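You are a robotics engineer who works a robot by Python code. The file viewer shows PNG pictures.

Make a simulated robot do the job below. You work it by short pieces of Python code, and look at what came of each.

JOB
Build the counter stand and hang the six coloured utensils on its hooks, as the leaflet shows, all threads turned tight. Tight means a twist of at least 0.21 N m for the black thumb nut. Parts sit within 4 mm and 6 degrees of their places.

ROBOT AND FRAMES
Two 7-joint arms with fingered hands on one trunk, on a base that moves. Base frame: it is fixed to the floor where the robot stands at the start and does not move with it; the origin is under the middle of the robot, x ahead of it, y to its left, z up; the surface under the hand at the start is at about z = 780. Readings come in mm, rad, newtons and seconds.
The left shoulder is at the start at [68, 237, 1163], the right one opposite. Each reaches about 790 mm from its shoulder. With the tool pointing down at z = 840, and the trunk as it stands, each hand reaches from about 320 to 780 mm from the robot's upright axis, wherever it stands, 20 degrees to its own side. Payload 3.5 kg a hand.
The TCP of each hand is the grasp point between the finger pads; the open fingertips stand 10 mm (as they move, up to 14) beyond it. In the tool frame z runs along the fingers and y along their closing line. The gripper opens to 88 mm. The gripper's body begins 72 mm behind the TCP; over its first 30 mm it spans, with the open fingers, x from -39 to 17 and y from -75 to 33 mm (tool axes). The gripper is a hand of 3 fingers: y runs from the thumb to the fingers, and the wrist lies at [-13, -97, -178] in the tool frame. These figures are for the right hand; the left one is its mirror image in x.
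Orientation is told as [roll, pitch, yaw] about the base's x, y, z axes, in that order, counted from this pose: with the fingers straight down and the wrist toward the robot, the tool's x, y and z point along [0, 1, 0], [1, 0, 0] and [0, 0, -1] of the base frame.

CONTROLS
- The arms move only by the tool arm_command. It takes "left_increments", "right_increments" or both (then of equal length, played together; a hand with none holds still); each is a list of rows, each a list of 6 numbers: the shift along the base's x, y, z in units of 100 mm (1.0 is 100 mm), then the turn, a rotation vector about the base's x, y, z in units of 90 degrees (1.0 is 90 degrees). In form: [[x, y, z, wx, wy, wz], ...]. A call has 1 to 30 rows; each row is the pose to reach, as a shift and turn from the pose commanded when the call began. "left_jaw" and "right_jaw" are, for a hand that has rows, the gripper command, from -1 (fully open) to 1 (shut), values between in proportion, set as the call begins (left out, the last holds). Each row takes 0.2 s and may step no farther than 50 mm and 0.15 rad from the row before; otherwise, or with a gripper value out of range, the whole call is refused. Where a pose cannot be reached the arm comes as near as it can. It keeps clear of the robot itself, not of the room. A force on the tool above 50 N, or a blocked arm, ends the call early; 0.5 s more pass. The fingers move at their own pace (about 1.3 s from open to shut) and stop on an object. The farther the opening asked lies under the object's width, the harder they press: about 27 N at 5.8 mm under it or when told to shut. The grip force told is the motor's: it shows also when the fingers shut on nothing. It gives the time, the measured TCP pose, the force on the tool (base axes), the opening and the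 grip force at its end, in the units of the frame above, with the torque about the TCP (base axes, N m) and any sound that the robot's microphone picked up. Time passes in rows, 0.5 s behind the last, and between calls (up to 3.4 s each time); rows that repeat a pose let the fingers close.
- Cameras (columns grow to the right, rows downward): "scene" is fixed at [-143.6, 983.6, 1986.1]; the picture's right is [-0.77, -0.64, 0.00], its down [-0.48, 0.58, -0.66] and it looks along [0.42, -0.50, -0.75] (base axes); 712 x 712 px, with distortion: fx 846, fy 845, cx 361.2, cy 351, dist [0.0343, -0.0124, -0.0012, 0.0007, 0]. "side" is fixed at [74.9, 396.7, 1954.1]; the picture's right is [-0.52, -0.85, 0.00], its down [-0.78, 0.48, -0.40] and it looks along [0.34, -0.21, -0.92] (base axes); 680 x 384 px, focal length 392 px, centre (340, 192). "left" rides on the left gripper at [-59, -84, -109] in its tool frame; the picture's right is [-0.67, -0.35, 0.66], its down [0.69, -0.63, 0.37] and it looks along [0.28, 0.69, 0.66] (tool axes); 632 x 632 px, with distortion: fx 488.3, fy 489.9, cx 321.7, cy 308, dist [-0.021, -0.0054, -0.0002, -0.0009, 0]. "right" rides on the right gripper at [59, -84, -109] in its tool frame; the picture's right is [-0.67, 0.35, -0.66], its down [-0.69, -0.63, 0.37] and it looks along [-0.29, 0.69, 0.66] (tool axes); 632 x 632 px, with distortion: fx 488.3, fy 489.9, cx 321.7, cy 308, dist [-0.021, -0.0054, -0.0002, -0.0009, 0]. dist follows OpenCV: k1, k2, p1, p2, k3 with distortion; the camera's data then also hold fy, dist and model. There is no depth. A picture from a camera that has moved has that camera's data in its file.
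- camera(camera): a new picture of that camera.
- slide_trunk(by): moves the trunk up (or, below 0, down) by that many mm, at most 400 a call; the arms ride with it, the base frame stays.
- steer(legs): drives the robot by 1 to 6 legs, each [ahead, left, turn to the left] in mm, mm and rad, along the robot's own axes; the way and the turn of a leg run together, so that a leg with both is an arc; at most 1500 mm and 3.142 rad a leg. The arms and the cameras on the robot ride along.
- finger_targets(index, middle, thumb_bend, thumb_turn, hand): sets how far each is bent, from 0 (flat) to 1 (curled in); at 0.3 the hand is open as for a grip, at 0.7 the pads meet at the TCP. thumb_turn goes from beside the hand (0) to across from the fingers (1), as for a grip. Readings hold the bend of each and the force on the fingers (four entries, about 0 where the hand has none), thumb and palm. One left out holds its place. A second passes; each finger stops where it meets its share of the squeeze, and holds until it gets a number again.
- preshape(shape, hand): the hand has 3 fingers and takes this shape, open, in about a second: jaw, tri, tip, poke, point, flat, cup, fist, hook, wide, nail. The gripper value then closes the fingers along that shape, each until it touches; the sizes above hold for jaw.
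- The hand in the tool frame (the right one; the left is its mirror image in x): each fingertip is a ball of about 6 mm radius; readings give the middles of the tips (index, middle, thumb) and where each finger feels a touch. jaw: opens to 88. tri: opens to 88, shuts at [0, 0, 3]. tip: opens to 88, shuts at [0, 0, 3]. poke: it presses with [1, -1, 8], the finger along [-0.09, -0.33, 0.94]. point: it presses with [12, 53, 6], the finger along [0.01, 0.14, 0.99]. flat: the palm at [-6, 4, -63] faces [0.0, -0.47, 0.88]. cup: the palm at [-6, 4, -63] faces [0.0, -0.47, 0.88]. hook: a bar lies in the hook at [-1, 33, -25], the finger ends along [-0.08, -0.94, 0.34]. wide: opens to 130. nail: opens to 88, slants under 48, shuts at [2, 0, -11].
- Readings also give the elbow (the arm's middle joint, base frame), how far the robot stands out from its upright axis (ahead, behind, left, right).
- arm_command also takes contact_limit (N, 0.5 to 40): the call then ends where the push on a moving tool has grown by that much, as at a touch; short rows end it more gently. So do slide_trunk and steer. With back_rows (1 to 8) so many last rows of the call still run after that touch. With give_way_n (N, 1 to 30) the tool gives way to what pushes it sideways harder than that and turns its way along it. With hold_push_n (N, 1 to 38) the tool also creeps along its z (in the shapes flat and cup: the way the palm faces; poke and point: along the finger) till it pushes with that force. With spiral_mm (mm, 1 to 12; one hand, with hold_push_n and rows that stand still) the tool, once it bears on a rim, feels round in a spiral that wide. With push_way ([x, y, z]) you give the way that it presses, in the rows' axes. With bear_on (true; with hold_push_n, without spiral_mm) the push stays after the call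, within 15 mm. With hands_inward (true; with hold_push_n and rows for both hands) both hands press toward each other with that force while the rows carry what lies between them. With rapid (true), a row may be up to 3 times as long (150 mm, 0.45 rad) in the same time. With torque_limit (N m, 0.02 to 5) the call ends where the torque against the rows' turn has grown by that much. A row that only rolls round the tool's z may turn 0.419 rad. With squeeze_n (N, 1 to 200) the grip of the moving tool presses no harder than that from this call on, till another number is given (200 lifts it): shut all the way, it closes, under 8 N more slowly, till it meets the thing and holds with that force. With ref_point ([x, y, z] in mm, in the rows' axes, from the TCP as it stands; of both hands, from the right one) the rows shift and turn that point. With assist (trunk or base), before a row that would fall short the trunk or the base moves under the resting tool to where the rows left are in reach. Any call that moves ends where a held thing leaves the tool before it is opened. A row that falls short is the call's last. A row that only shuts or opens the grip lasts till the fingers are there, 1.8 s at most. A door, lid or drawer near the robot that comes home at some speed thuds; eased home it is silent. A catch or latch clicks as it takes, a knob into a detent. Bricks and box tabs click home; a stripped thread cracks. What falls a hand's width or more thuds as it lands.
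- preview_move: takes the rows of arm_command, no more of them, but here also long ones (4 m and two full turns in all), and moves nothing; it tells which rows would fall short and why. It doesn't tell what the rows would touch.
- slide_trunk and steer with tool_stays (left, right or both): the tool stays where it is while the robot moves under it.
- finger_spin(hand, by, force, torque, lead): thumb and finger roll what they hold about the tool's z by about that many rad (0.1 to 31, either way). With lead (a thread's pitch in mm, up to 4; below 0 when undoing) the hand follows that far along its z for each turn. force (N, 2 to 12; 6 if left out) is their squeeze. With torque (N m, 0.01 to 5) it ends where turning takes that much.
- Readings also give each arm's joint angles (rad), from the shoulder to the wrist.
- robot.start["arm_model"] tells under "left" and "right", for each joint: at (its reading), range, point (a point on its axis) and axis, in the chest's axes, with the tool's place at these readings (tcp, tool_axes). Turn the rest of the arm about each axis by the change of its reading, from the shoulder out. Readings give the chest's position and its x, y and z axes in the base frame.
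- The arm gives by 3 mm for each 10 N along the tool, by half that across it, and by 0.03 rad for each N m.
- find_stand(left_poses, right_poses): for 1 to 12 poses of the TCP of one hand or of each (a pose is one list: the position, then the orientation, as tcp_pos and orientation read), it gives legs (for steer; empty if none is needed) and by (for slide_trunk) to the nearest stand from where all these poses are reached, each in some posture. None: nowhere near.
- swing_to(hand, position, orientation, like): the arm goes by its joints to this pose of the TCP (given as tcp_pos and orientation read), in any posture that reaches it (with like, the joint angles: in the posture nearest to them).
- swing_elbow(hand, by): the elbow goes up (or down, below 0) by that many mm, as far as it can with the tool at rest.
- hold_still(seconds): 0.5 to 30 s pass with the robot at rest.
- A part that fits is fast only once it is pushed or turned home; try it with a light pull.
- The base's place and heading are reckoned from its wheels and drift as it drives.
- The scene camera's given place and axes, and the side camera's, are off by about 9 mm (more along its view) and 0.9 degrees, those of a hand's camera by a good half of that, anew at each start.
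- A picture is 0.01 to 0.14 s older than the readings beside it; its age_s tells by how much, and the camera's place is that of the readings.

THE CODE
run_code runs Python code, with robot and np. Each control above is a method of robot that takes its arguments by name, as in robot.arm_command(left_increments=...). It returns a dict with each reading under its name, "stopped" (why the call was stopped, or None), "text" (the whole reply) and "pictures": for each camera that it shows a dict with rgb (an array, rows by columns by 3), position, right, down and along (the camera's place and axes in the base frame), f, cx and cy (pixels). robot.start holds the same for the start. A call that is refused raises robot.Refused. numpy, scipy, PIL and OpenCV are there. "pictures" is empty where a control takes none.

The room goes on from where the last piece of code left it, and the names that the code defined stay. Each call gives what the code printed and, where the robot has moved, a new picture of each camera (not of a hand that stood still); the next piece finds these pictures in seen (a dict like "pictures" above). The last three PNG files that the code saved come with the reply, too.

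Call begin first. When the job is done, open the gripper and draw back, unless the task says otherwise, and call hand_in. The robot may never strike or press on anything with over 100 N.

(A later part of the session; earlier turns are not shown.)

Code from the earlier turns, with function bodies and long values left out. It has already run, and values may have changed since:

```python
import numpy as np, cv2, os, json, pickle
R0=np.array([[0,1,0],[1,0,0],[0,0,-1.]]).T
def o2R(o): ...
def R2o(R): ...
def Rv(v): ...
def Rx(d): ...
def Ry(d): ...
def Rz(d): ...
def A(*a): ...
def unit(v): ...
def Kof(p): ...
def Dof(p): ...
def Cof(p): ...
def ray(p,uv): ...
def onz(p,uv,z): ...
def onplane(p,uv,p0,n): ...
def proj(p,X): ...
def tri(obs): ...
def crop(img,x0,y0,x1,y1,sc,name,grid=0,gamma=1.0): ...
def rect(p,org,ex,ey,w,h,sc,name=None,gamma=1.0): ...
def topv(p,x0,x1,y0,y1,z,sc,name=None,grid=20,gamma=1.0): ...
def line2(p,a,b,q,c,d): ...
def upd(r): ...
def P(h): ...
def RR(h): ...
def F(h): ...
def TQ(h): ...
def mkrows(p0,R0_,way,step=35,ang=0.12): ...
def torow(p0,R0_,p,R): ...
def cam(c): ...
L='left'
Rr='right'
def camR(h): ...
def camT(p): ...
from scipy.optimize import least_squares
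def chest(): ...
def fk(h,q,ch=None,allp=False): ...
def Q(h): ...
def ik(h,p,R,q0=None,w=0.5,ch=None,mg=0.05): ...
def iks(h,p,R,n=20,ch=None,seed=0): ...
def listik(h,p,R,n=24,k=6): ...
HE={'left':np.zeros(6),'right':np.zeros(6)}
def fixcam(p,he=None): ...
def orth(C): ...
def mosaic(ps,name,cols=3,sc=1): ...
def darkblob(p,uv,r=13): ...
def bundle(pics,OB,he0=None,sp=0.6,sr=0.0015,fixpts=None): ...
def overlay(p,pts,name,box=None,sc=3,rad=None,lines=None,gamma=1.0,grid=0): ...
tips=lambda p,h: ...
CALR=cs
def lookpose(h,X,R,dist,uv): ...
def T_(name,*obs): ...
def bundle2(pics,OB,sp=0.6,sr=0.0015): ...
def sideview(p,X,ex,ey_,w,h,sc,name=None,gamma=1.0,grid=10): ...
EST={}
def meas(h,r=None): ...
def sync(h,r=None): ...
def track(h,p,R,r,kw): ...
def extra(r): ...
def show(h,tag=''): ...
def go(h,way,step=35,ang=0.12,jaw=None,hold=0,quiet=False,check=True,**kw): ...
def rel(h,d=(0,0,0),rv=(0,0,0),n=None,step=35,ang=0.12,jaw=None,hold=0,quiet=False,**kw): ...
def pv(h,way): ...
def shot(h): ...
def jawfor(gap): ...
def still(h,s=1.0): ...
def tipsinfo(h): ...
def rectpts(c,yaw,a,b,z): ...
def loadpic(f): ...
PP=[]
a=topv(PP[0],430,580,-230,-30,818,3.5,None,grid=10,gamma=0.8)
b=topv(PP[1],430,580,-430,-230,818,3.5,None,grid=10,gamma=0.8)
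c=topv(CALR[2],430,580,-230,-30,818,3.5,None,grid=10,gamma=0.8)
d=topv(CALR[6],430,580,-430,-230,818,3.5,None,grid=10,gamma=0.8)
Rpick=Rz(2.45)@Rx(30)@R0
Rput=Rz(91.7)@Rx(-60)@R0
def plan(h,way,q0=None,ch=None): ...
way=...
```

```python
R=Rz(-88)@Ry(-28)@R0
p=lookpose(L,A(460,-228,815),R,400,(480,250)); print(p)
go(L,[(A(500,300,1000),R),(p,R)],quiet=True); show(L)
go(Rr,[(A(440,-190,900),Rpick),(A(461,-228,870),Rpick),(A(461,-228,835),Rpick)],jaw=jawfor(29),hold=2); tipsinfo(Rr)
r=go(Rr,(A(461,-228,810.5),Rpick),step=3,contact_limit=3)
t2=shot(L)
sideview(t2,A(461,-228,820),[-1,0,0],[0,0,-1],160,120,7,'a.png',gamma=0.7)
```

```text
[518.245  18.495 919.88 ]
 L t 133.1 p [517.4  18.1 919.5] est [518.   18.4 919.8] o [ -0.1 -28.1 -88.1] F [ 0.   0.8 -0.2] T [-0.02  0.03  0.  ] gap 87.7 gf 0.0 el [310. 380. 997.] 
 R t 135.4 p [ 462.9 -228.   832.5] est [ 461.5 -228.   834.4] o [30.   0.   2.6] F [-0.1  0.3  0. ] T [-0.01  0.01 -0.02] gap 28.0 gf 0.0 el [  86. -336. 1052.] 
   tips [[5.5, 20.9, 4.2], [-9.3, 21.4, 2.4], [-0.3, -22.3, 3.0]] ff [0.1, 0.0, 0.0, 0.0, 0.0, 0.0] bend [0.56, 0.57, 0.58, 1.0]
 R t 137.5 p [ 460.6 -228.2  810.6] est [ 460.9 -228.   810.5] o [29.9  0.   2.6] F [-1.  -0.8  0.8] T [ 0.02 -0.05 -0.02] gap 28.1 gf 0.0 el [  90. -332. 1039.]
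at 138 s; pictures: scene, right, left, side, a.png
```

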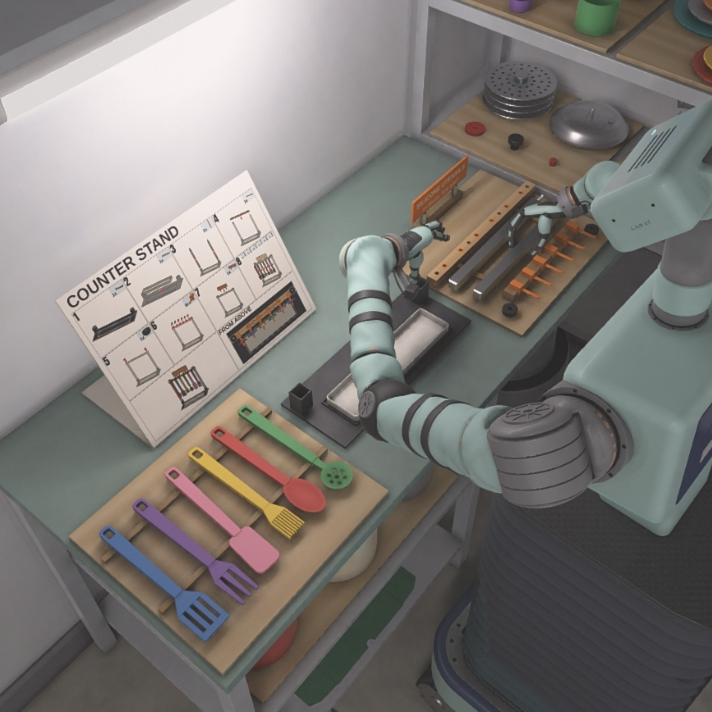

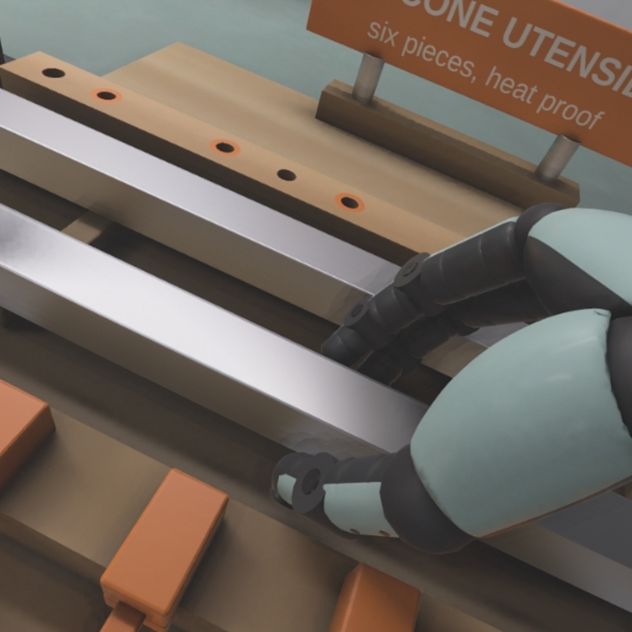

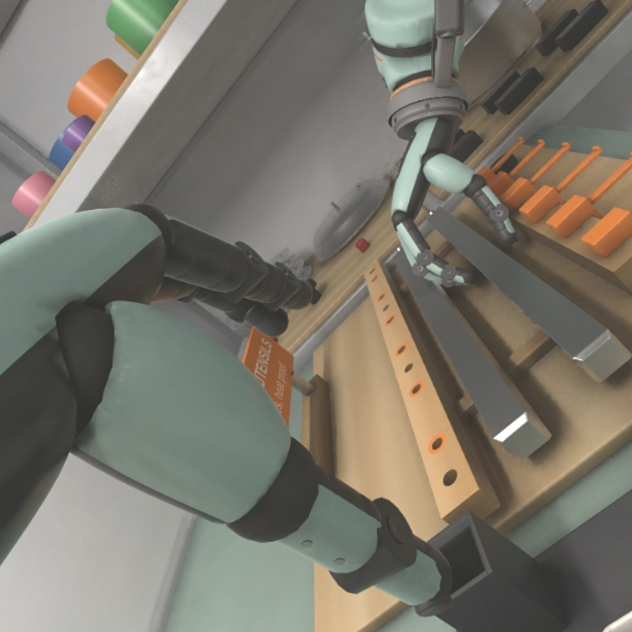

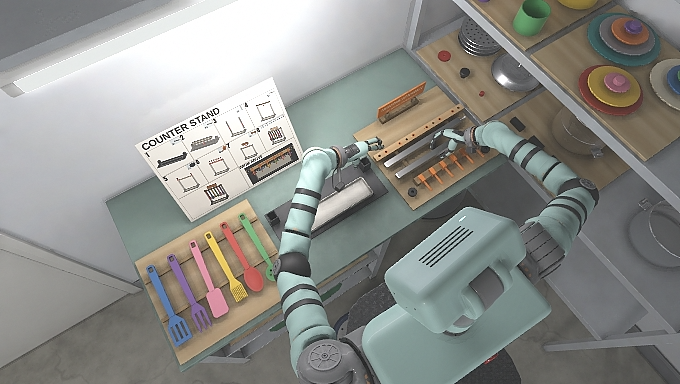

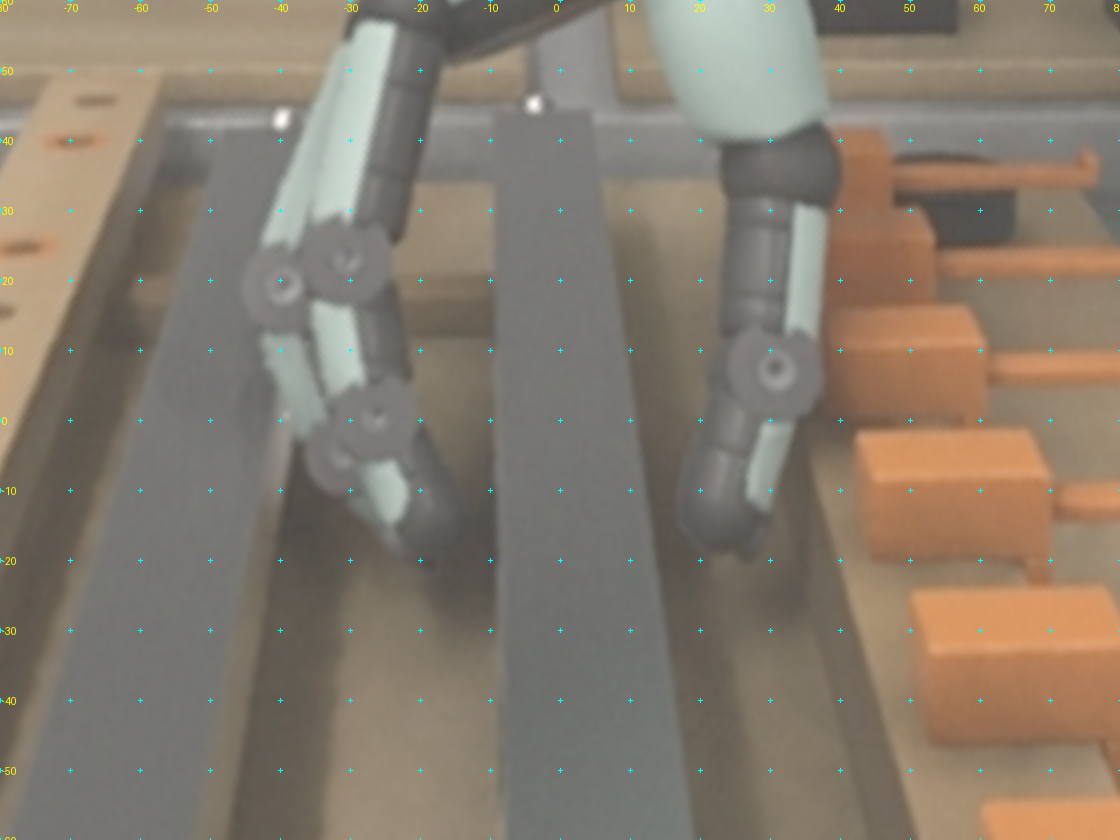

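```python
f0=still(Rr,1.5)
rel(Rr,jaw=1,hold=4,squeeze_n=27); tipsinfo(Rr)
G_post=(EST[Rr][0].copy(),EST[Rr][1].copy())
rel(Rr,(0,0,25),n=5); still(Rr,1.5); tipsinfo(Rr)
t2=shot(L); t1=shot(Rr)
def boxlines(c,R,dims):
    a,b,c_=np.array(dims)/2; V=lambda i,j,k:np.array(c)+R@A(i*a,j*b,k*c_)
    out=[[V(i,-1,k),V(i,1,k)] for i in(-1,1) for k in(-1,1)]
    for j in(-1,1): out.append([V(-1,j,-1),V(1,j,-1),V(1,j,1),V(-1,j,1),V(-1,j,-1)])
    return out
overlay(t2,[],'a.png',(340,150,632,480),3,lines=boxlines(A(460.4,-218.5,832),Rz(2.45),(20,320,20)),gamma=0.8)
```

```text
still R t 139.0 p [ 460.8 -228.2  810.4] est [ 460.9 -228.   810.5] o [29.9  0.   2.6] F [-1.3 -0.3  1. ] T [-0.02 -0.05 -0.01] gap 27.7 gf 0.1 el [  90. -332. 1039.] 
 R t 140.8 p [ 460.5 -228.5  810.4] est [ 460.8 -228.2  810.5] o [29.9  0.1  2.3] F [-0.2 -0.6  0.2] T [0.   0.01 0.02] gap 13.4 gf 27.5 el [  90. -330. 1039.] 
   tips [[1.7, 13.3, 3.3], [-9.3, 13.7, 2.0], [0.9, -12.9, 2.1]] ff [18.0, 8.6, 0.0, 0.0, 26.2, 0.1] bend [0.64, 0.64, 0.63, 1.0]
 R t 142.3 p [ 461.2 -228.2  834.2] est [ 460.9 -228.2  835.2] o [29.9  0.2  2.2] F [ 0.1 -0.2 -1.6] T [-0.03 -0.01 -0.03] gap 12.3 gf 27.0 el [  89. -342. 1057.] 
still R t 143.8 p [ 461.2 -228.2  834. ] est [ 460.9 -228.2  835.2] o [29.9  0.2  2.2] F [ 0.  -0.6 -1.6] T [-0.02  0.01 -0.02] gap 12.2 gf 27.3 el [  89. -342. 1057.] 
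   tips [[5.5, 12.1, 2.9], [-10.2, 13.2, 2.6], [-0.8, -14.9, 1.2]] ff [16.9, 9.4, 0.1, 0.1, 26.1, 0.0] bend [0.65, 0.64, 0.62, 1.0]
at 144 s; pictures: scene, right, side, a.png
```

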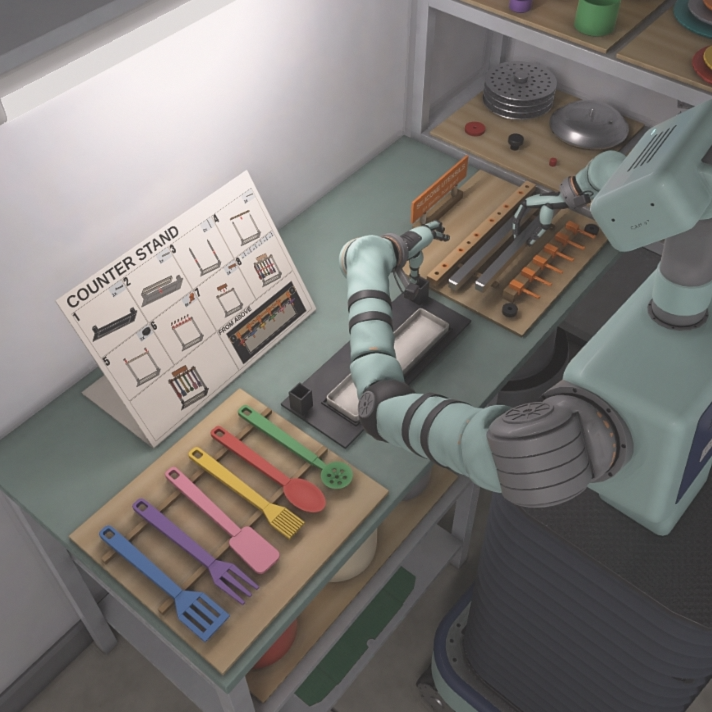

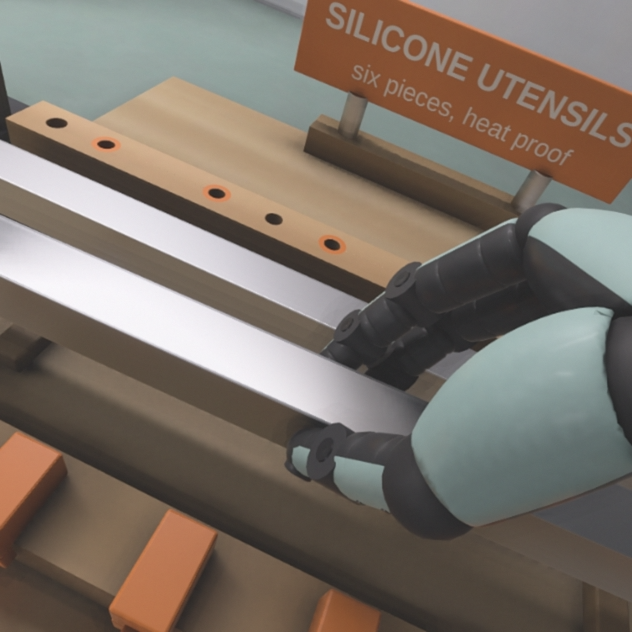

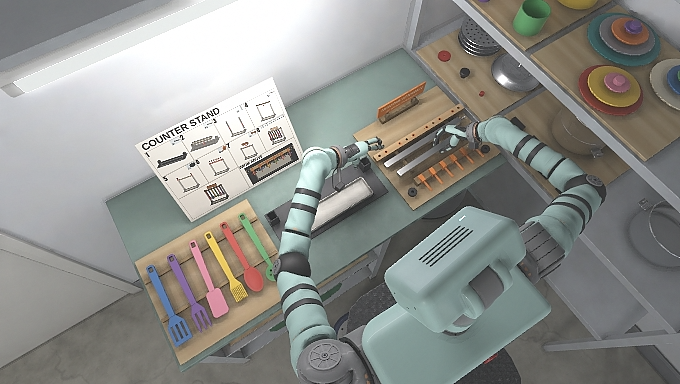

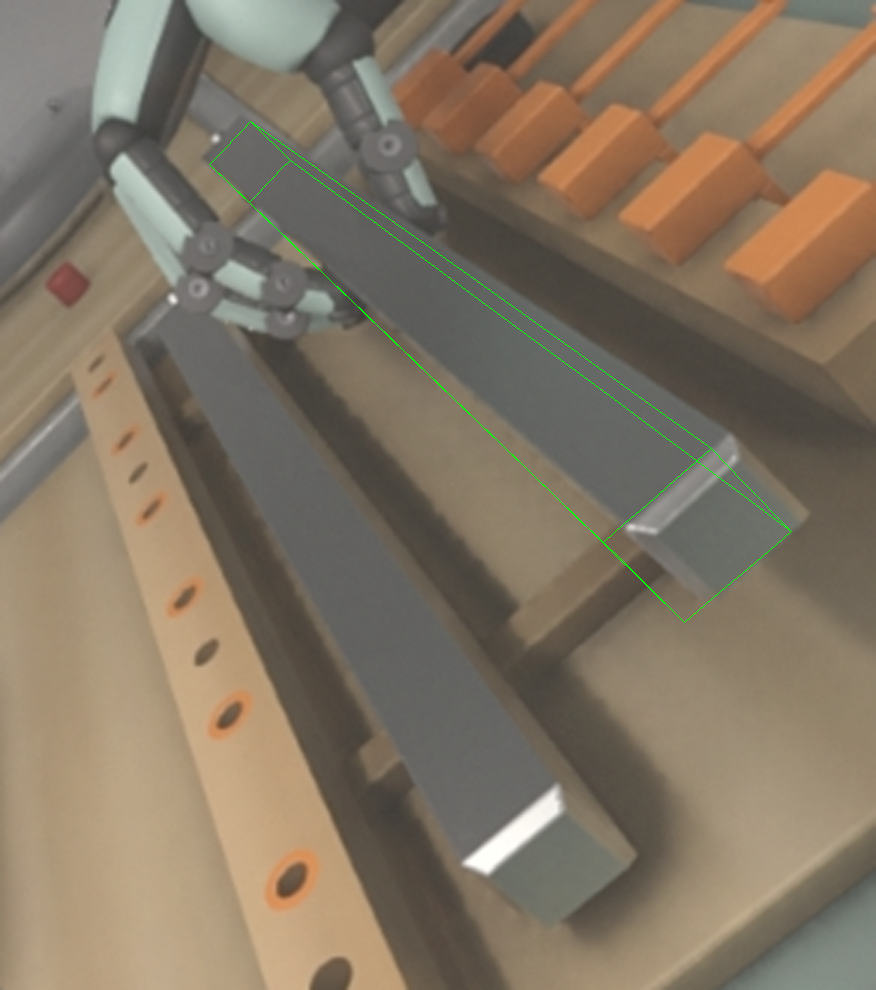

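```python
R=Rz(-60)@Ry(-30)@R0
p=lookpose(L,A(533,348,880),R,340,(490,220)); print(p)
go(L,[(A(515,100,1000),None),(A(500,400,1010),R),(p,R)])
way=[(A(461,-225,900),None),(A(470,-60,1030),None),(A(500,100,1050),Rz(45)@Rx(-15)@R0),(A(533,300,1050),Rput),(A(533.3,348.5,1030),Rput)]
go(Rr,way,step=25,ang=0.07,hold=2); tipsinfo(Rr)
t2=shot(L)
```

```text
[507.546 558.207 944.76 ]
 L t 147.8 p [505.  557.4 943.4] est [506.9 558.  944.4] o [  0.1 -29.9 -60.1] F [0.7 0.9 0.2] T [ 0.01  0.   -0.01] gap 87.7 gf 0.1 el [ 146.  670. 1013.] 
 R t 158.6 p [ 532.2  347.  1028.6] est [ 533.3  348.5 1030. ] o [-60.   -0.1  91.7] F [-0.5  0.  -2.6] T [-0.01 -0.01  0.  ] gap 12.8 gf 27.4 el [ 359.  -40. 1101.] 
   tips [[5.7, 11.5, 3.4], [-8.6, 12.6, 2.9], [0.9, -14.2, 3.3]] ff [17.0, 8.7, 0.0, 0.0, 25.7, 0.0] bend [0.65, 0.64, 0.62, 1.0]
at 159 s; pictures: scene, right, left, side
```

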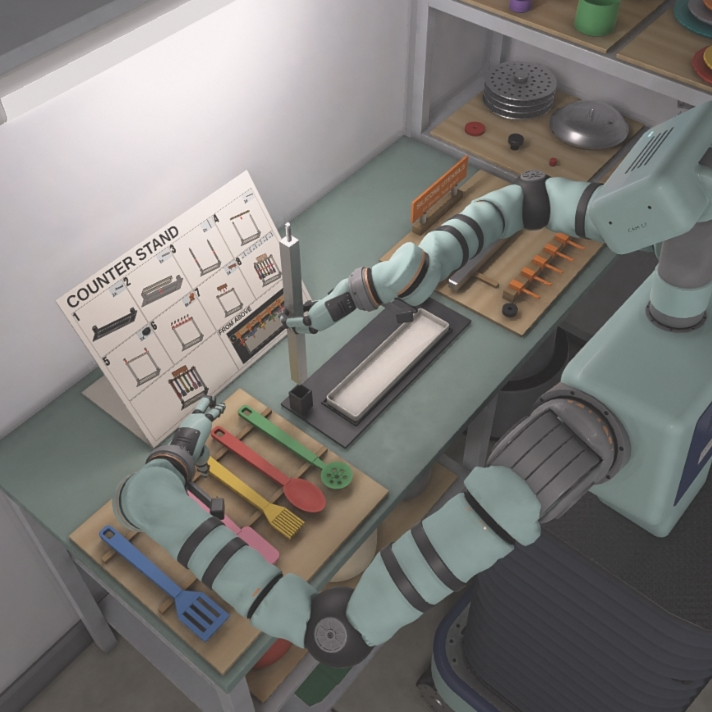

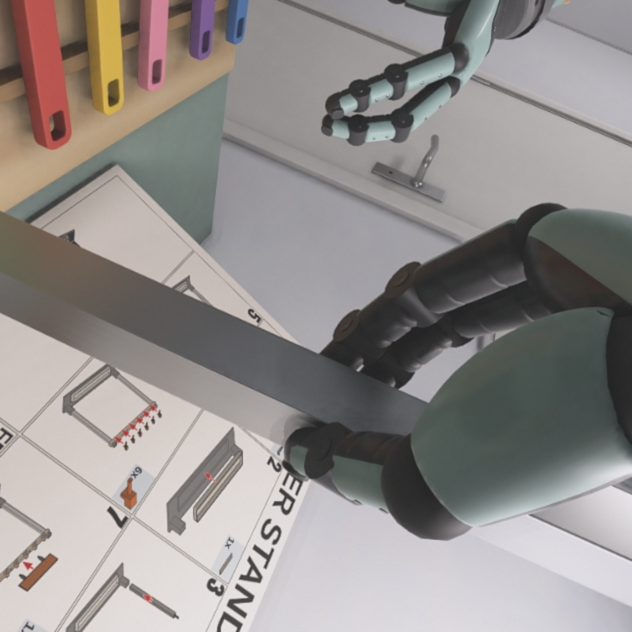

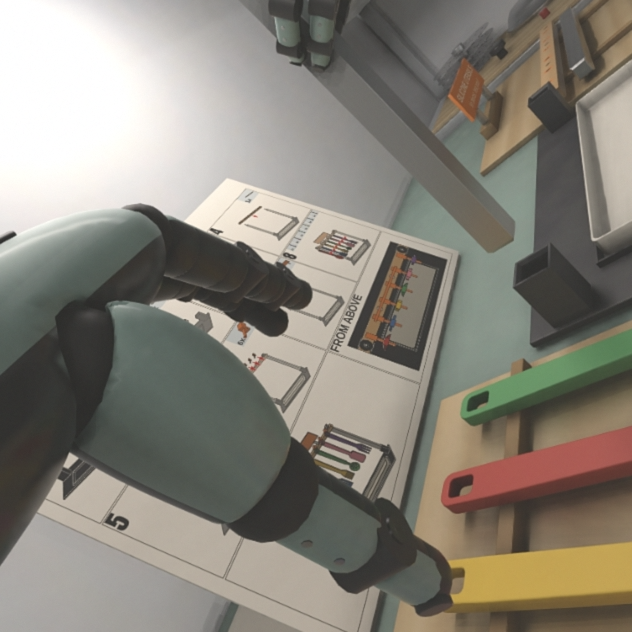

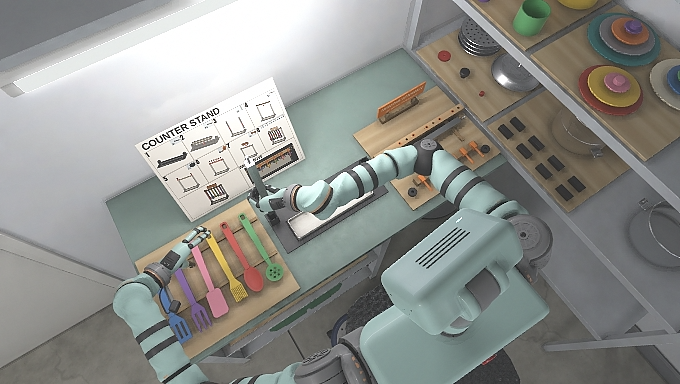

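```python
lib7=r'''
from scipy.ndimage import map_coordinates, gaussian_filter
def edgepts(p,a,b,n=20,S=8,sig=0.8,mask=None,minm=3.0):
    """search the strongest edge near the projected 3D segment a-b; gives (t, uv found, strength)"""
    if '_g' not in p: p['_g']=gaussian_filter(p['rgb'].astype(float),(sig,sig,0))
    g=p['_g']; ts=np.linspace(0,1,n); X=a+(b-a)*ts[:,None]
    uv=proj(p,X); d=proj(p,X+(b-a)*1e-3)-uv; d/=np.linalg.norm(d,axis=1)[:,None]; nn=np.c_[-d[:,1],d[:,0]]
    s=np.arange(-S,S+.01,0.25); out=[]
    Xc=(X-p['position'])@Cof(p)
    for t,u,m,dd,xc in zip(ts,uv,nn,d,Xc):
        if xc[2]<20 or np.hypot(xc[0],xc[1])/xc[2]>1.0: continue
        if not(S+2<u[0]<g.shape[1]-S-3 and S+2<u[1]<g.shape[0]-S-3): continue
        if mask is not None and mask(u): continue
        prof=0
        for k in(-2,-1,0,1,2):
            q=u+dd*k+s[:,None]*m
            prof=prof+np.stack([map_coordinates(g[...,c],[q[:,1],q[:,0]],order=1) for c in range(3)],1)/5
        gr=np.linalg.norm(prof[4:]-prof[:-4],axis=1); ss=s[2:-2]
        i=np.argmax(gr*np.exp(-0.5*(ss/(S*0.9))**2))
        if i in(0,len(gr)-1) or gr[i]<minm: continue
        lo,hi=max(0,i-4),min(len(gr),i+5); w=np.maximum(gr[lo:hi]-0.6*gr[i],0)
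        out.append((t,u+m*(ss[lo:hi]@w/w.sum()),gr[i]))
    return out
def fitedges(model,x0,views,Ss=(10,5,3),prior=None,n=20,verbose=True):
    """model(x,view index) -> list of 3D segments"""
    x=np.array(x0,float); prior=np.ones(len(x))*10 if prior is None else np.array(prior,float)
    for S in Ss:
        ob=[]
        for vi,p in enumerate(views):
            for k,(a,b) in enumerate(model(x,vi)):
                e=edgepts(p,a,b,n,S,mask=p.get('mask'))
                if e: ob.append((vi,k,np.array([t for t,u,m in e]),np.array([u for t,u,m in e])))
        def f(y):
            ms=[model(y,vi) for vi in range(len(views))]; r=[]
            for vi,k,ts,us in ob:
                a,b=ms[vi][k]; X=a+(b-a)*ts[:,None]; uv=proj(views[vi],X); d=proj(views[vi],X+(b-a)*1e-3)-uv; d/=np.linalg.norm(d,axis=1)[:,None]
                r.append((us-uv)[:,0]*-d[:,1]+(us-uv)[:,1]*d[:,0])
            return np.r_[np.concatenate(r),(y-x0)/prior]
        s=least_squares(f,x,loss='cauchy',f_scale=0.6); x=s.x
    if verbose:
        r=s.fun[:-len(x)]; i=0; t=[]
        for vi,k,ts,us in ob: t.append('%d.%d:%d/%.1f'%(vi,k,len(ts),np.median(r[i:i+len(ts)]))); i+=len(ts)
        print('fit',x.round(2),'med',np.median(np.abs(r)).round(2),' '.join(t))
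    return x
def visedges(p,c,R,w,d,z0,z1,sil=False):
    """indices of visible long edges of a bar along R's z"""
    v=R.T@(p['position']-c); out=[]
    for i in(-1,1):
        for j in(-1,1):
            f1=v[0]*i>w/2; f2=v[1]*j>d/2
            if (f1!=f2) or (f1 and f2 and not sil): out.append((i,j))
    return out
def postfit(views,ranges,c0,yaw0,w=20.0,Ss=(12,6,3)):
    """c0: point on the axis; x = dx,dy,tilt about x,tilt about y,spin (deg)"""
    pose=lambda x:(c0+A(x[0],x[1],0),Rx(x[2])@Ry(x[3])@Rz(yaw0+x[4]))
    ve=[visedges(p,c0,Rz(yaw0),w,w,0,0) for p in views]
    def model(x,vi):
        c,R=pose(x); return [(c+R@A(i*w/2,j*w/2,z0),c+R@A(i*w/2,j*w/2,z1)) for i,j in ve[vi] for z0,z1 in ranges[vi]]
    x=fitedges(model,np.zeros(5),views,Ss,prior=[5,5,3,3,3])
    return pose(x)+([model(x,vi) for vi in range(len(views))],)
'''
open('lib7.py','w').write(lib7); exec(lib7)
t1=shot(Rr)
c,Rp,ms=postfit([t2,t1],[[(-160,-20)],[(-100,-18)]],A(536.5,348,1030),1.7)
print(c,c+Rp@A(0,0,-169))
a=overlay(t2,[],None,(300,0,632,340),2,lines=ms[0]+boxlines(c+Rp@A(0,0,-9),Rp@Rx(90),(20,320,20))[4:]+[rectpts((533.3,348.5),1.7,28,28,835)],gamma=0.8)
b=overlay(t1,[],None,(0,150,332,490),2,lines=ms[1],gamma=0.7)
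mosaic([a,b],'a.png',2)
```

```text
fit [-4.3  -1.94 -0.11 -1.17 -0.61] med 0.18 0.0:18/-0.2 0.1:20/0.3 0.2:20/0.1 1.0:16/-0.2 1.1:19/0.9 1.2:20/-0.1
[ 532.204  346.058 1030.   ] [535.645 345.726 861.035]
at 159 s; pictures: a.png
```

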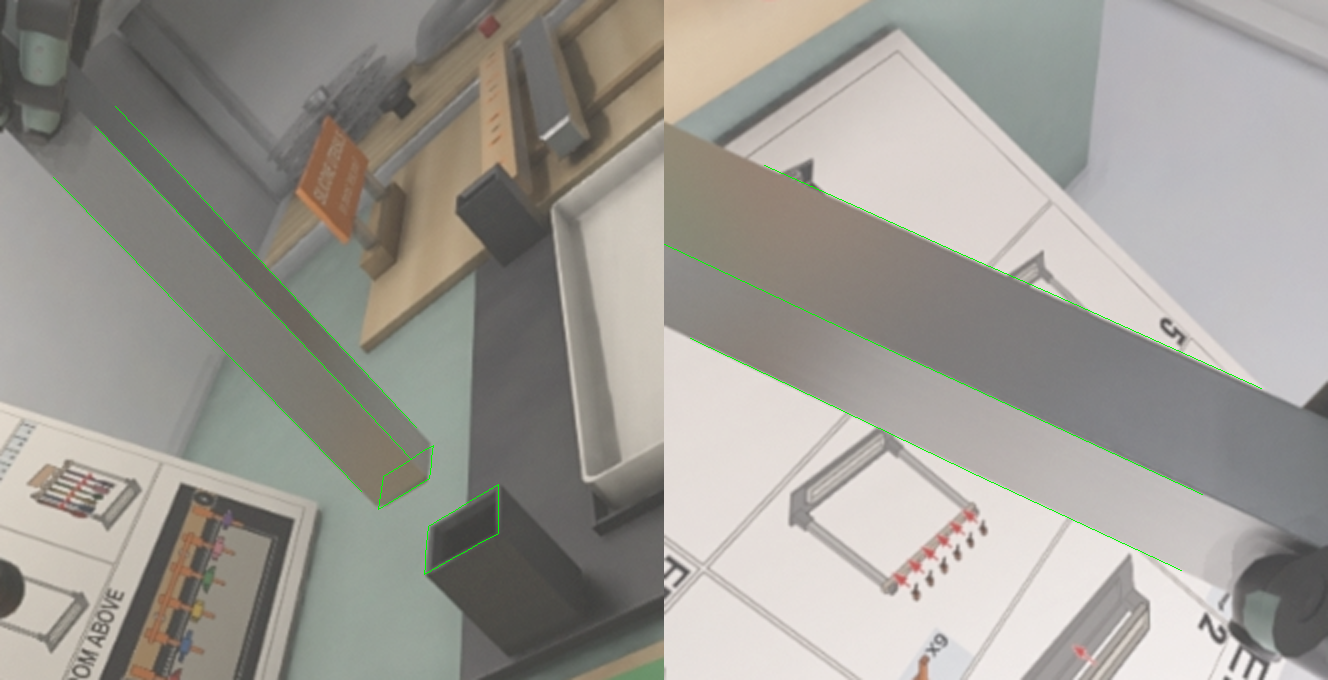

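```python
def alignto(h,c,Rp,ct,Rt,**kw):
    p,R=EST[h]; D=Rt@Rp.T
    return go(h,(ct+D@(p-c),D@R),**kw)
SL=A(533.3,348.5,835); SR=A(543.5,6.0,835.5)
alignto(Rr,c,Rp,A(533.3,348.5,1010),Rz(1.7),step=8,hold=2)
t1=shot(Rr); t2=shot(L)
c,Rp,ms=postfit([t2,t1],[[(-160,-20)],[(-100,-18)]],A(533.3,348.5,1010),1.7,Ss=(6,3))
print(c,c+Rp@A(0,0,-169))
a=overlay(t2,[],'a.png',(440,180,632,370),5,lines=ms[0]+[rectpts((533.3,348.5),1.7,28,28,835)],gamma=0.6)
```

```text
R t 159.7 p [ 534.3  351.  1009.4] est [ 534.4  351.  1009.8] o [-59.2  -0.2  92.2] F [ 0.1  1.2 -2. ] T [0.   0.02 0.  ] gap 12.8 gf 27.2 el [ 357.  -42. 1091.] 
fit [ 0.41  0.89 -0.03 -0.61  0.02] med 0.19 0.0:20/-0.1 0.1:20/0.2 0.2:20/0.1 1.0:17/-0.1 1.1:20/1.3 1.2:19/-0.1
[ 533.714  349.39  1010.   ] [535.516 349.305 841.01 ]
at 160 s; pictures: scene, right, side, a.png
```

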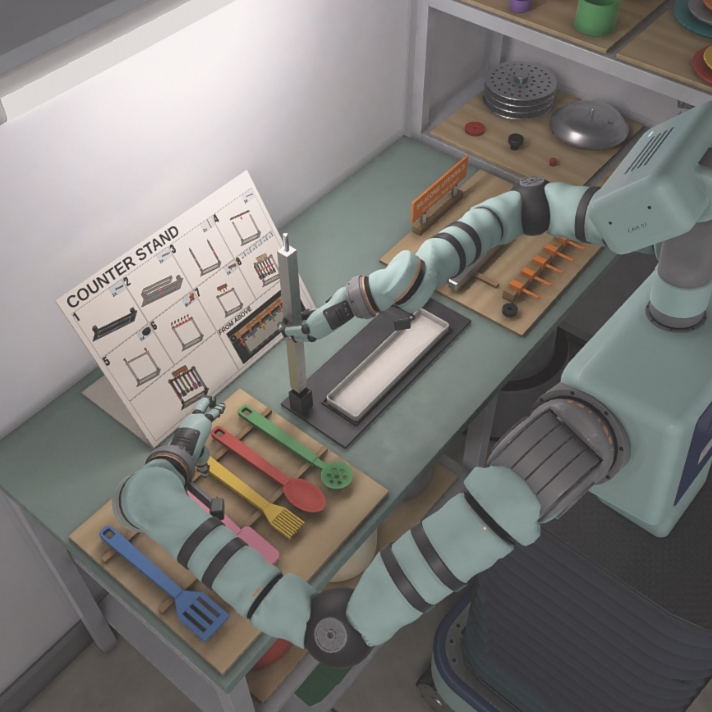

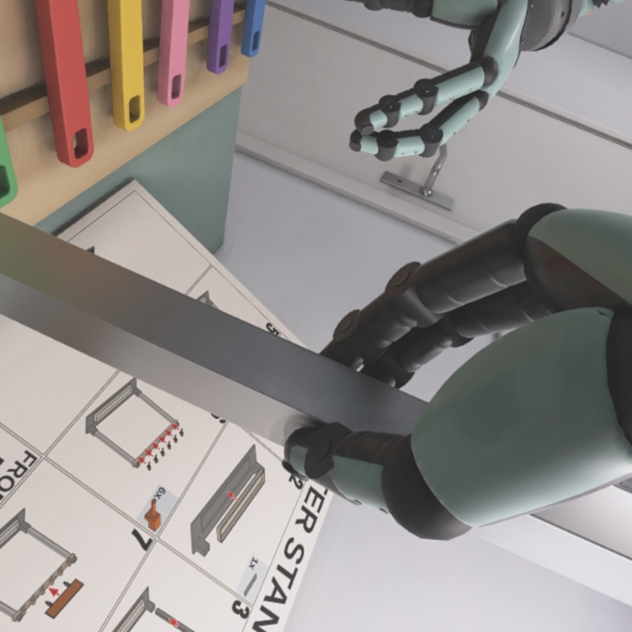

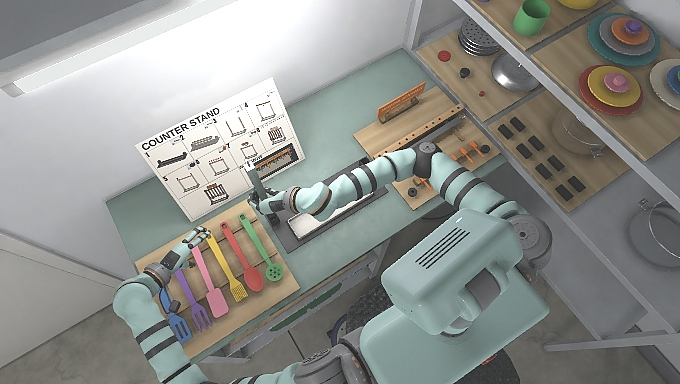

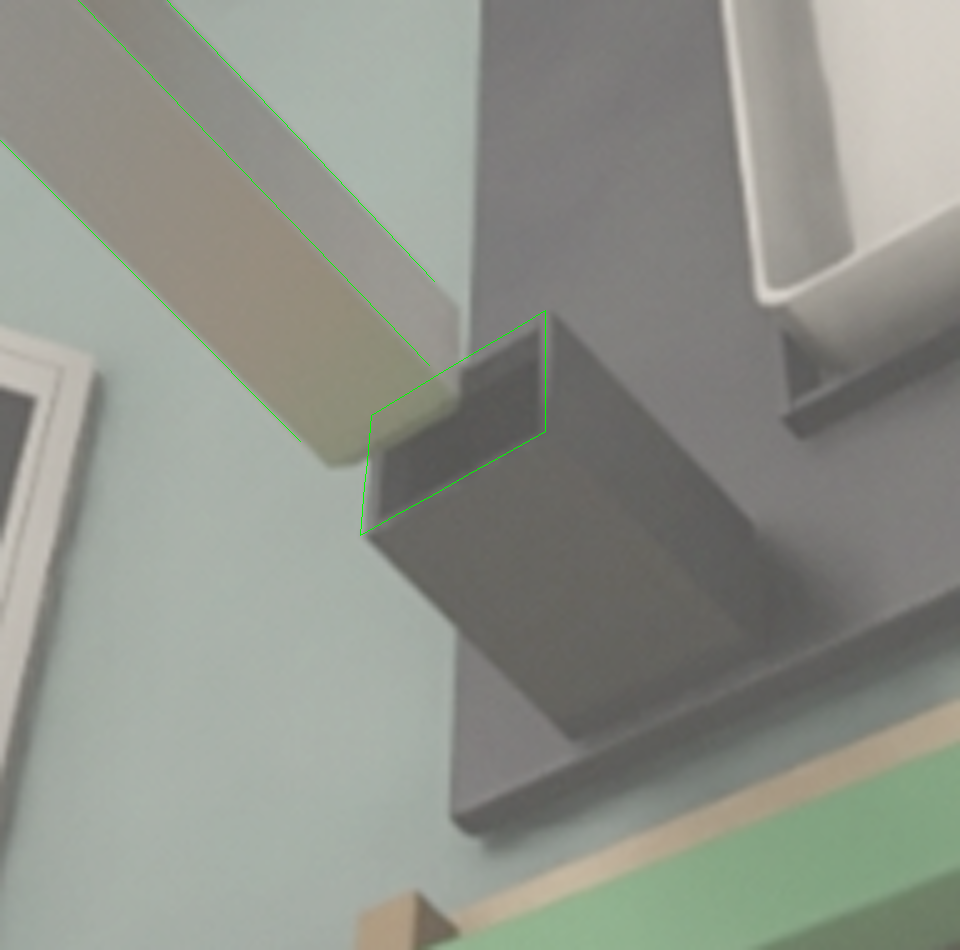

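```python
alignto(Rr,c,Rp,A(533.2,348.6,1010),Rz(1.7),step=8,hold=1)
r=rel(Rr,(0,0,-20),n=10,contact_limit=5)
if not r['stopped']:
    r=rel(Rr,(0,0,-40),n=16,contact_limit=7)
tipsinfo(Rr)
t2=shot(L)
a=overlay(t2,[],'a.png',(440,180,632,370),4,lines=[rectpts((533.3,348.5),1.7,28,28,835)],gamma=0.6)
```

```text
R t 160.2 p [ 534.   350.8 1008.9] est [ 533.9  350.3 1009.6] o [-58.4  -0.2  92.2] F [ 0.3 -0.1 -1. ] T [0.01 0.02 0.02] gap 12.4 gf 27.0 el [ 358.  -39. 1093.] 
 R t 162.6 p [533.5 350.2 990. ] est [533.8 350.3 989.7] o [-58.6  -0.1  92.2] F [-0.3  0.4 -1.3] T [0.03 0.02 0.02] gap 12.4 gf 27.1 el [ 355.  -39. 1086.] 
 R t 166.3 p [533.4 351.1 958.6] est [533.4 351.1 958.6] o [-58.6  -0.1  92.2] F [-0.1 -0.5  0.8] T [ 0.   -0.02  0.01] gap 12.4 gf 27.0 el [ 350.  -39. 1061.] STOP: stopped in row 16 (right hand): the force on the tool changed by as much as was asked; the commanded pose now lies on the row's line, as far along as 
   tips [[5.0, 11.5, 3.3], [-8.6, 12.6, 2.9], [0.9, -14.2, 3.3]] ff [18.0, 7.4, 0.0, 0.0, 25.6, 0.0] bend [0.65, 0.64, 0.62, 1.0]
at 166 s; pictures: scene, right, side, a.png
```

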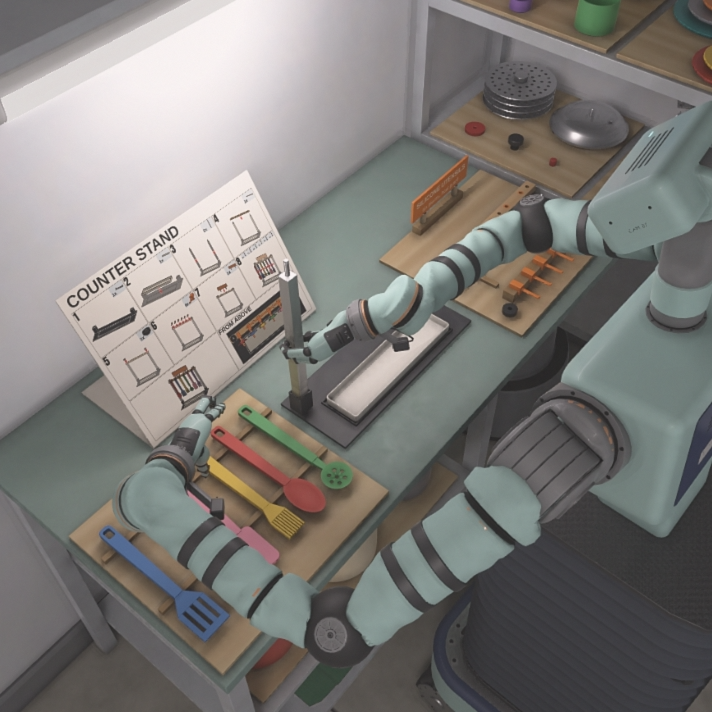

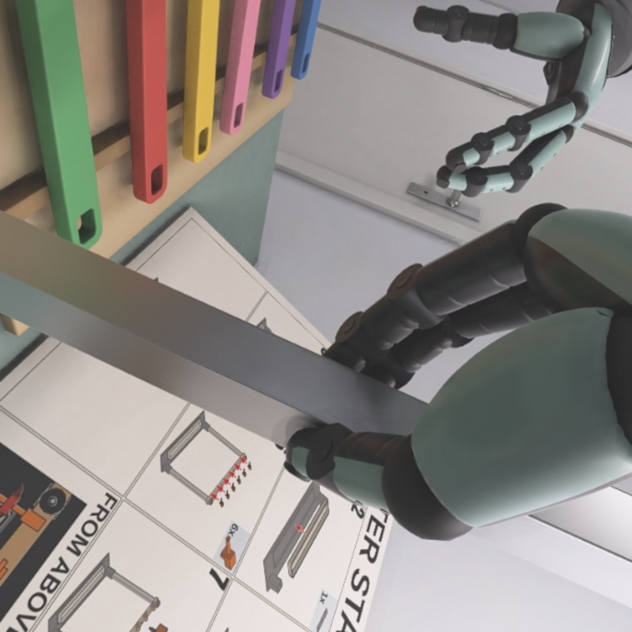

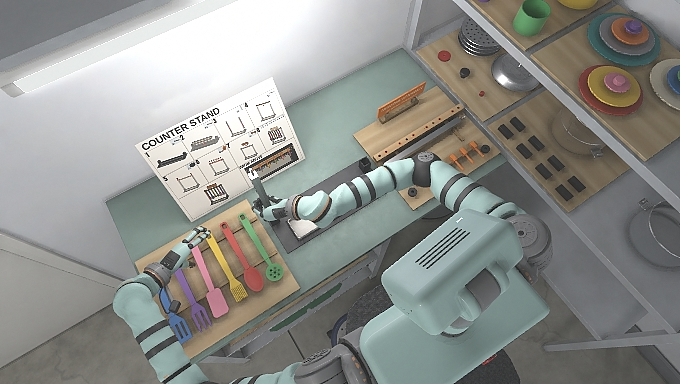

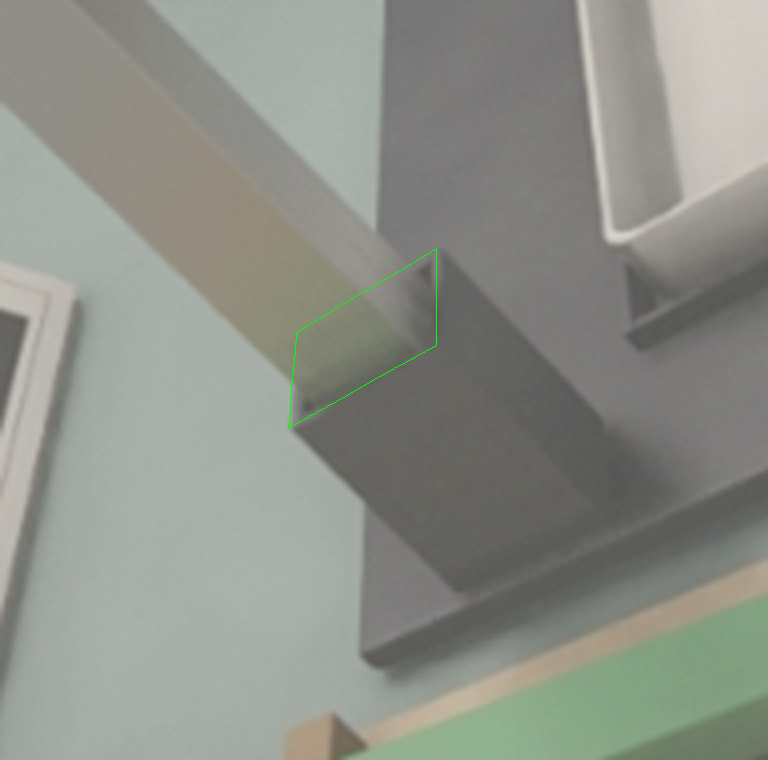

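```python
r=rel(Rr,(0,0,-8),n=8,contact_limit=12)
rel(Rr,jaw=jawfor(60),hold=4)
rel(Rr,(-70,-2,35),n=5)
go(Rr,[(A(440,150,1020),Rz(45)@Rx(-15)@R0),(A(470,-100,960),Rz(2.45)@R0)],jaw=jawfor(70))
```

```text
R t 168.5 p [532.9 351.6 958.1] est [532.9 351.6 958.1] o [-58.6  -0.5  92.4] F [-1.5  0.7  3. ] T [-0.01  0.   -0.02] gap 12.4 gf 26.4 el [ 348.  -37. 1059.] STOP: stopped in row 8 (right hand): the force on the tool changed by as much as was asked; the commanded pose now lies on the row's line, as far along as t
 R t 171.7 p [533.  351.1 958.2] est [532.9 351.5 958.1] o [-58.6  -0.5  92.4] F [ 0.9 -1.5 -0.6] T [0.04 0.   0.01] gap 59.0 gf 0.0 el [ 345.  -36. 1061.] 
 R t 173.0 p [461.6 347.5 989.2] est [461.6 347.5 989.2] o [-58.2   0.   92.5] F [-0.3  0.6 -0.4] T [-0.03  0.02 -0.02] gap 59.0 gf 0.1 el [ 342.  -42. 1048.] 
 R t 177.6 p [471.6 -98.7 960.3] est [470.4 -99.7 960.1] o [ 0.  -0.1  2.2] F [ 0.3 -0.7 -0.2] T [ 0.   -0.03 -0.01] gap 69.1 gf 0.0 el [ 182. -276.  998.]
at 178 s; pictures: scene, right, side
```

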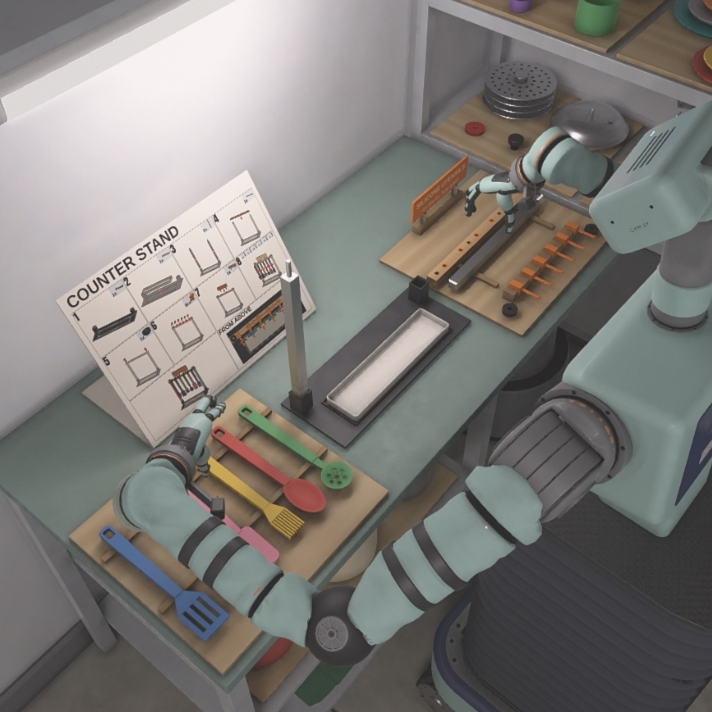

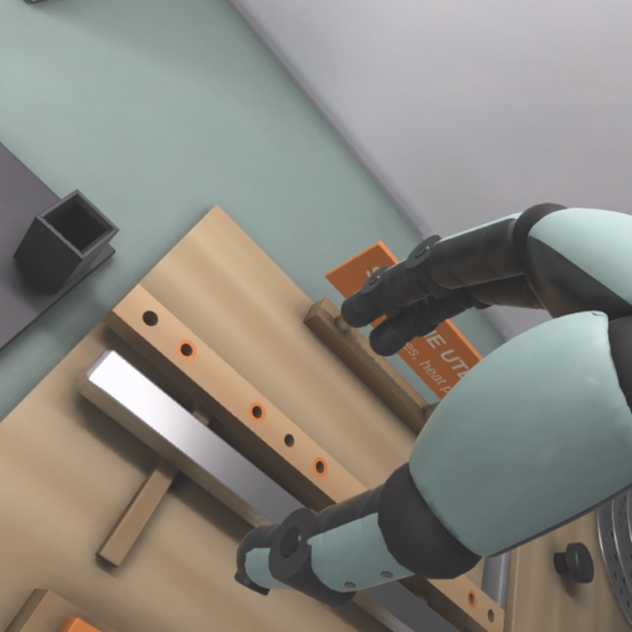

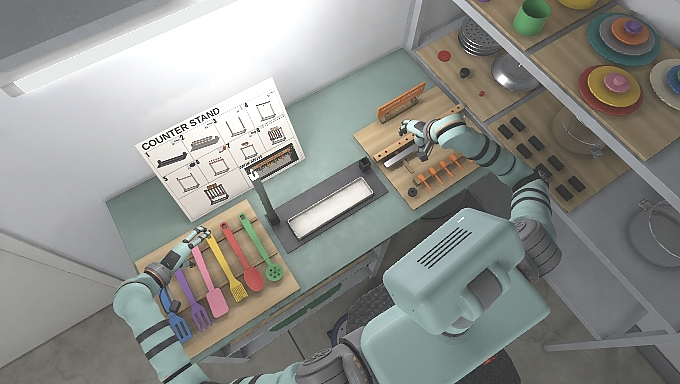

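```python
R=Rz(2.45)@R0
go(Rr,[(A(489.7,-212,880),R),(A(489.7,-212,835),R)],hold=2); tipsinfo(Rr)
r=go(Rr,(A(489.7,-212,813),R),step=3,contact_limit=3)
if not r['stopped']:
    r=rel(Rr,(-8,-0.3,0),n=4,contact_limit=5)
    rel(Rr,jaw=jawfor(40),hold=3,squeeze_n=12,quiet=True)
    rel(Rr,jaw=1,hold=4,squeeze_n=12); tipsinfo(Rr)
```

```text
R t 179.6 p [ 491.2 -211.6  833.9] est [ 490.1 -211.9  834.7] o [ 0.  -0.1  2.2] F [0.4 0.4 0.9] T [ 0.    0.01 -0.02] gap 69.1 gf 0.0 el [ 115. -266.  955.] 
   tips [[5.2, 40.6, 2.9], [-10.3, 40.3, 3.1], [-1.1, -42.6, 2.2]] ff [0.0, 0.0, 0.1, 0.0, 0.1, 0.0] bend [0.38, 0.39, 0.39, 0.98]
 R t 181.6 p [ 491.1 -211.8  814.1] est [ 490.  -212.   813.3] o [ 0.  -0.1  2.2] F [ 0.4  0.2 -0.2] T [ 0.01 -0.02 -0.02] gap 69.1 gf 0.1 el [ 109. -261.  947.] 
 R t 182.9 p [ 482.5 -211.1  813.5] est [ 482.2 -212.   813.3] o [ 0.  -0.1  2.2] F [0.9 0.7 0.6] T [ 0.01 -0.02  0.  ] gap 70.4 gf 0.1 el [ 103. -262.  950.] 
 R t 187.3 p [ 482.4 -211.1  813.1] est [ 482.3 -211.6  813.3] o [ 0.  -0.1  2.2] F [-0.2  0.7 -0.3] T [ 0.05 -0.02  0.  ] gap 18.8 gf 11.9 el [ 103. -262.  950.] 
   tips [[5.1, 14.8, 3.0], [-10.4, 17.4, 2.2], [0.1, -12.7, 2.8]] ff [6.7, 2.0, 0.0, 0.0, 8.8, 0.0] bend [0.62, 0.61, 0.63, 1.0]
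at 187 s; pictures: scene, right, side
```

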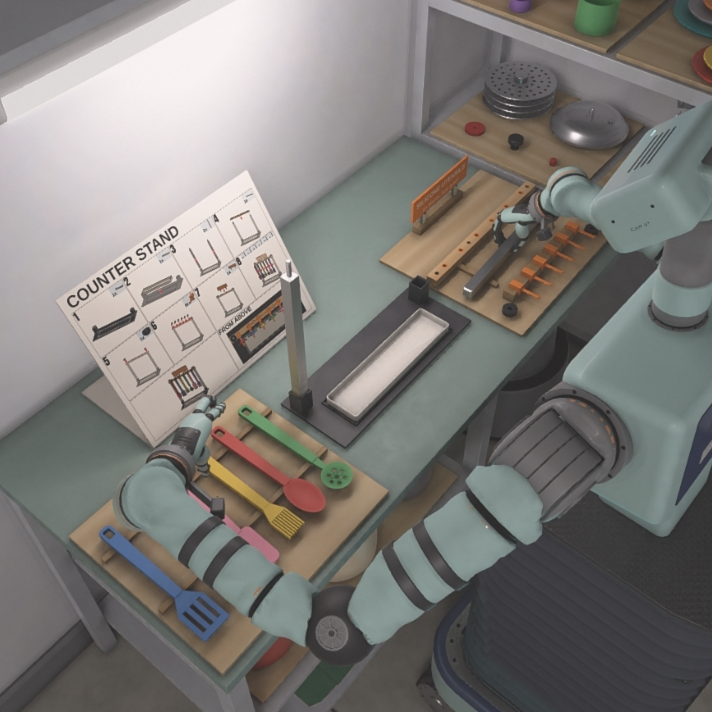

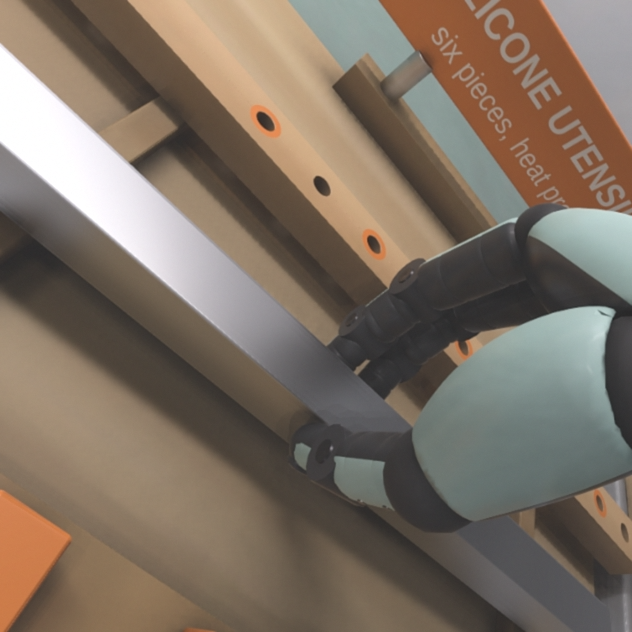

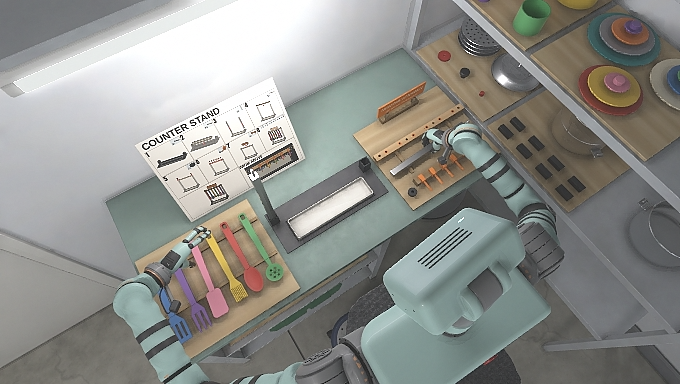

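```python
rel(Rr,jaw=jawfor(34),hold=3,quiet=True); rel(Rr,(0,0,60),quiet=True)
R=Rz(20)@Ry(15)@R0
p=lookpose(Rr,A(480,-170,817),R,320,(200,340))
go(Rr,(p,R),jaw=-1,hold=2); t1=shot(Rr)
topv(t1,430,580,-410,-30,817,3.5,'a.png',grid=10,gamma=0.8)
```

```text
R t 191.4 p [ 434.8 -195.  1001.1] est [ 434.8 -195.6 1000.5] o [-0.2 15.2 20.2] F [-0.4  0.3  0. ] T [ 0.   -0.02  0.02] gap 81.7 gf 0.1 el [ 153. -334. 1091.]
at 191 s; pictures: scene, right, side, a.png
```

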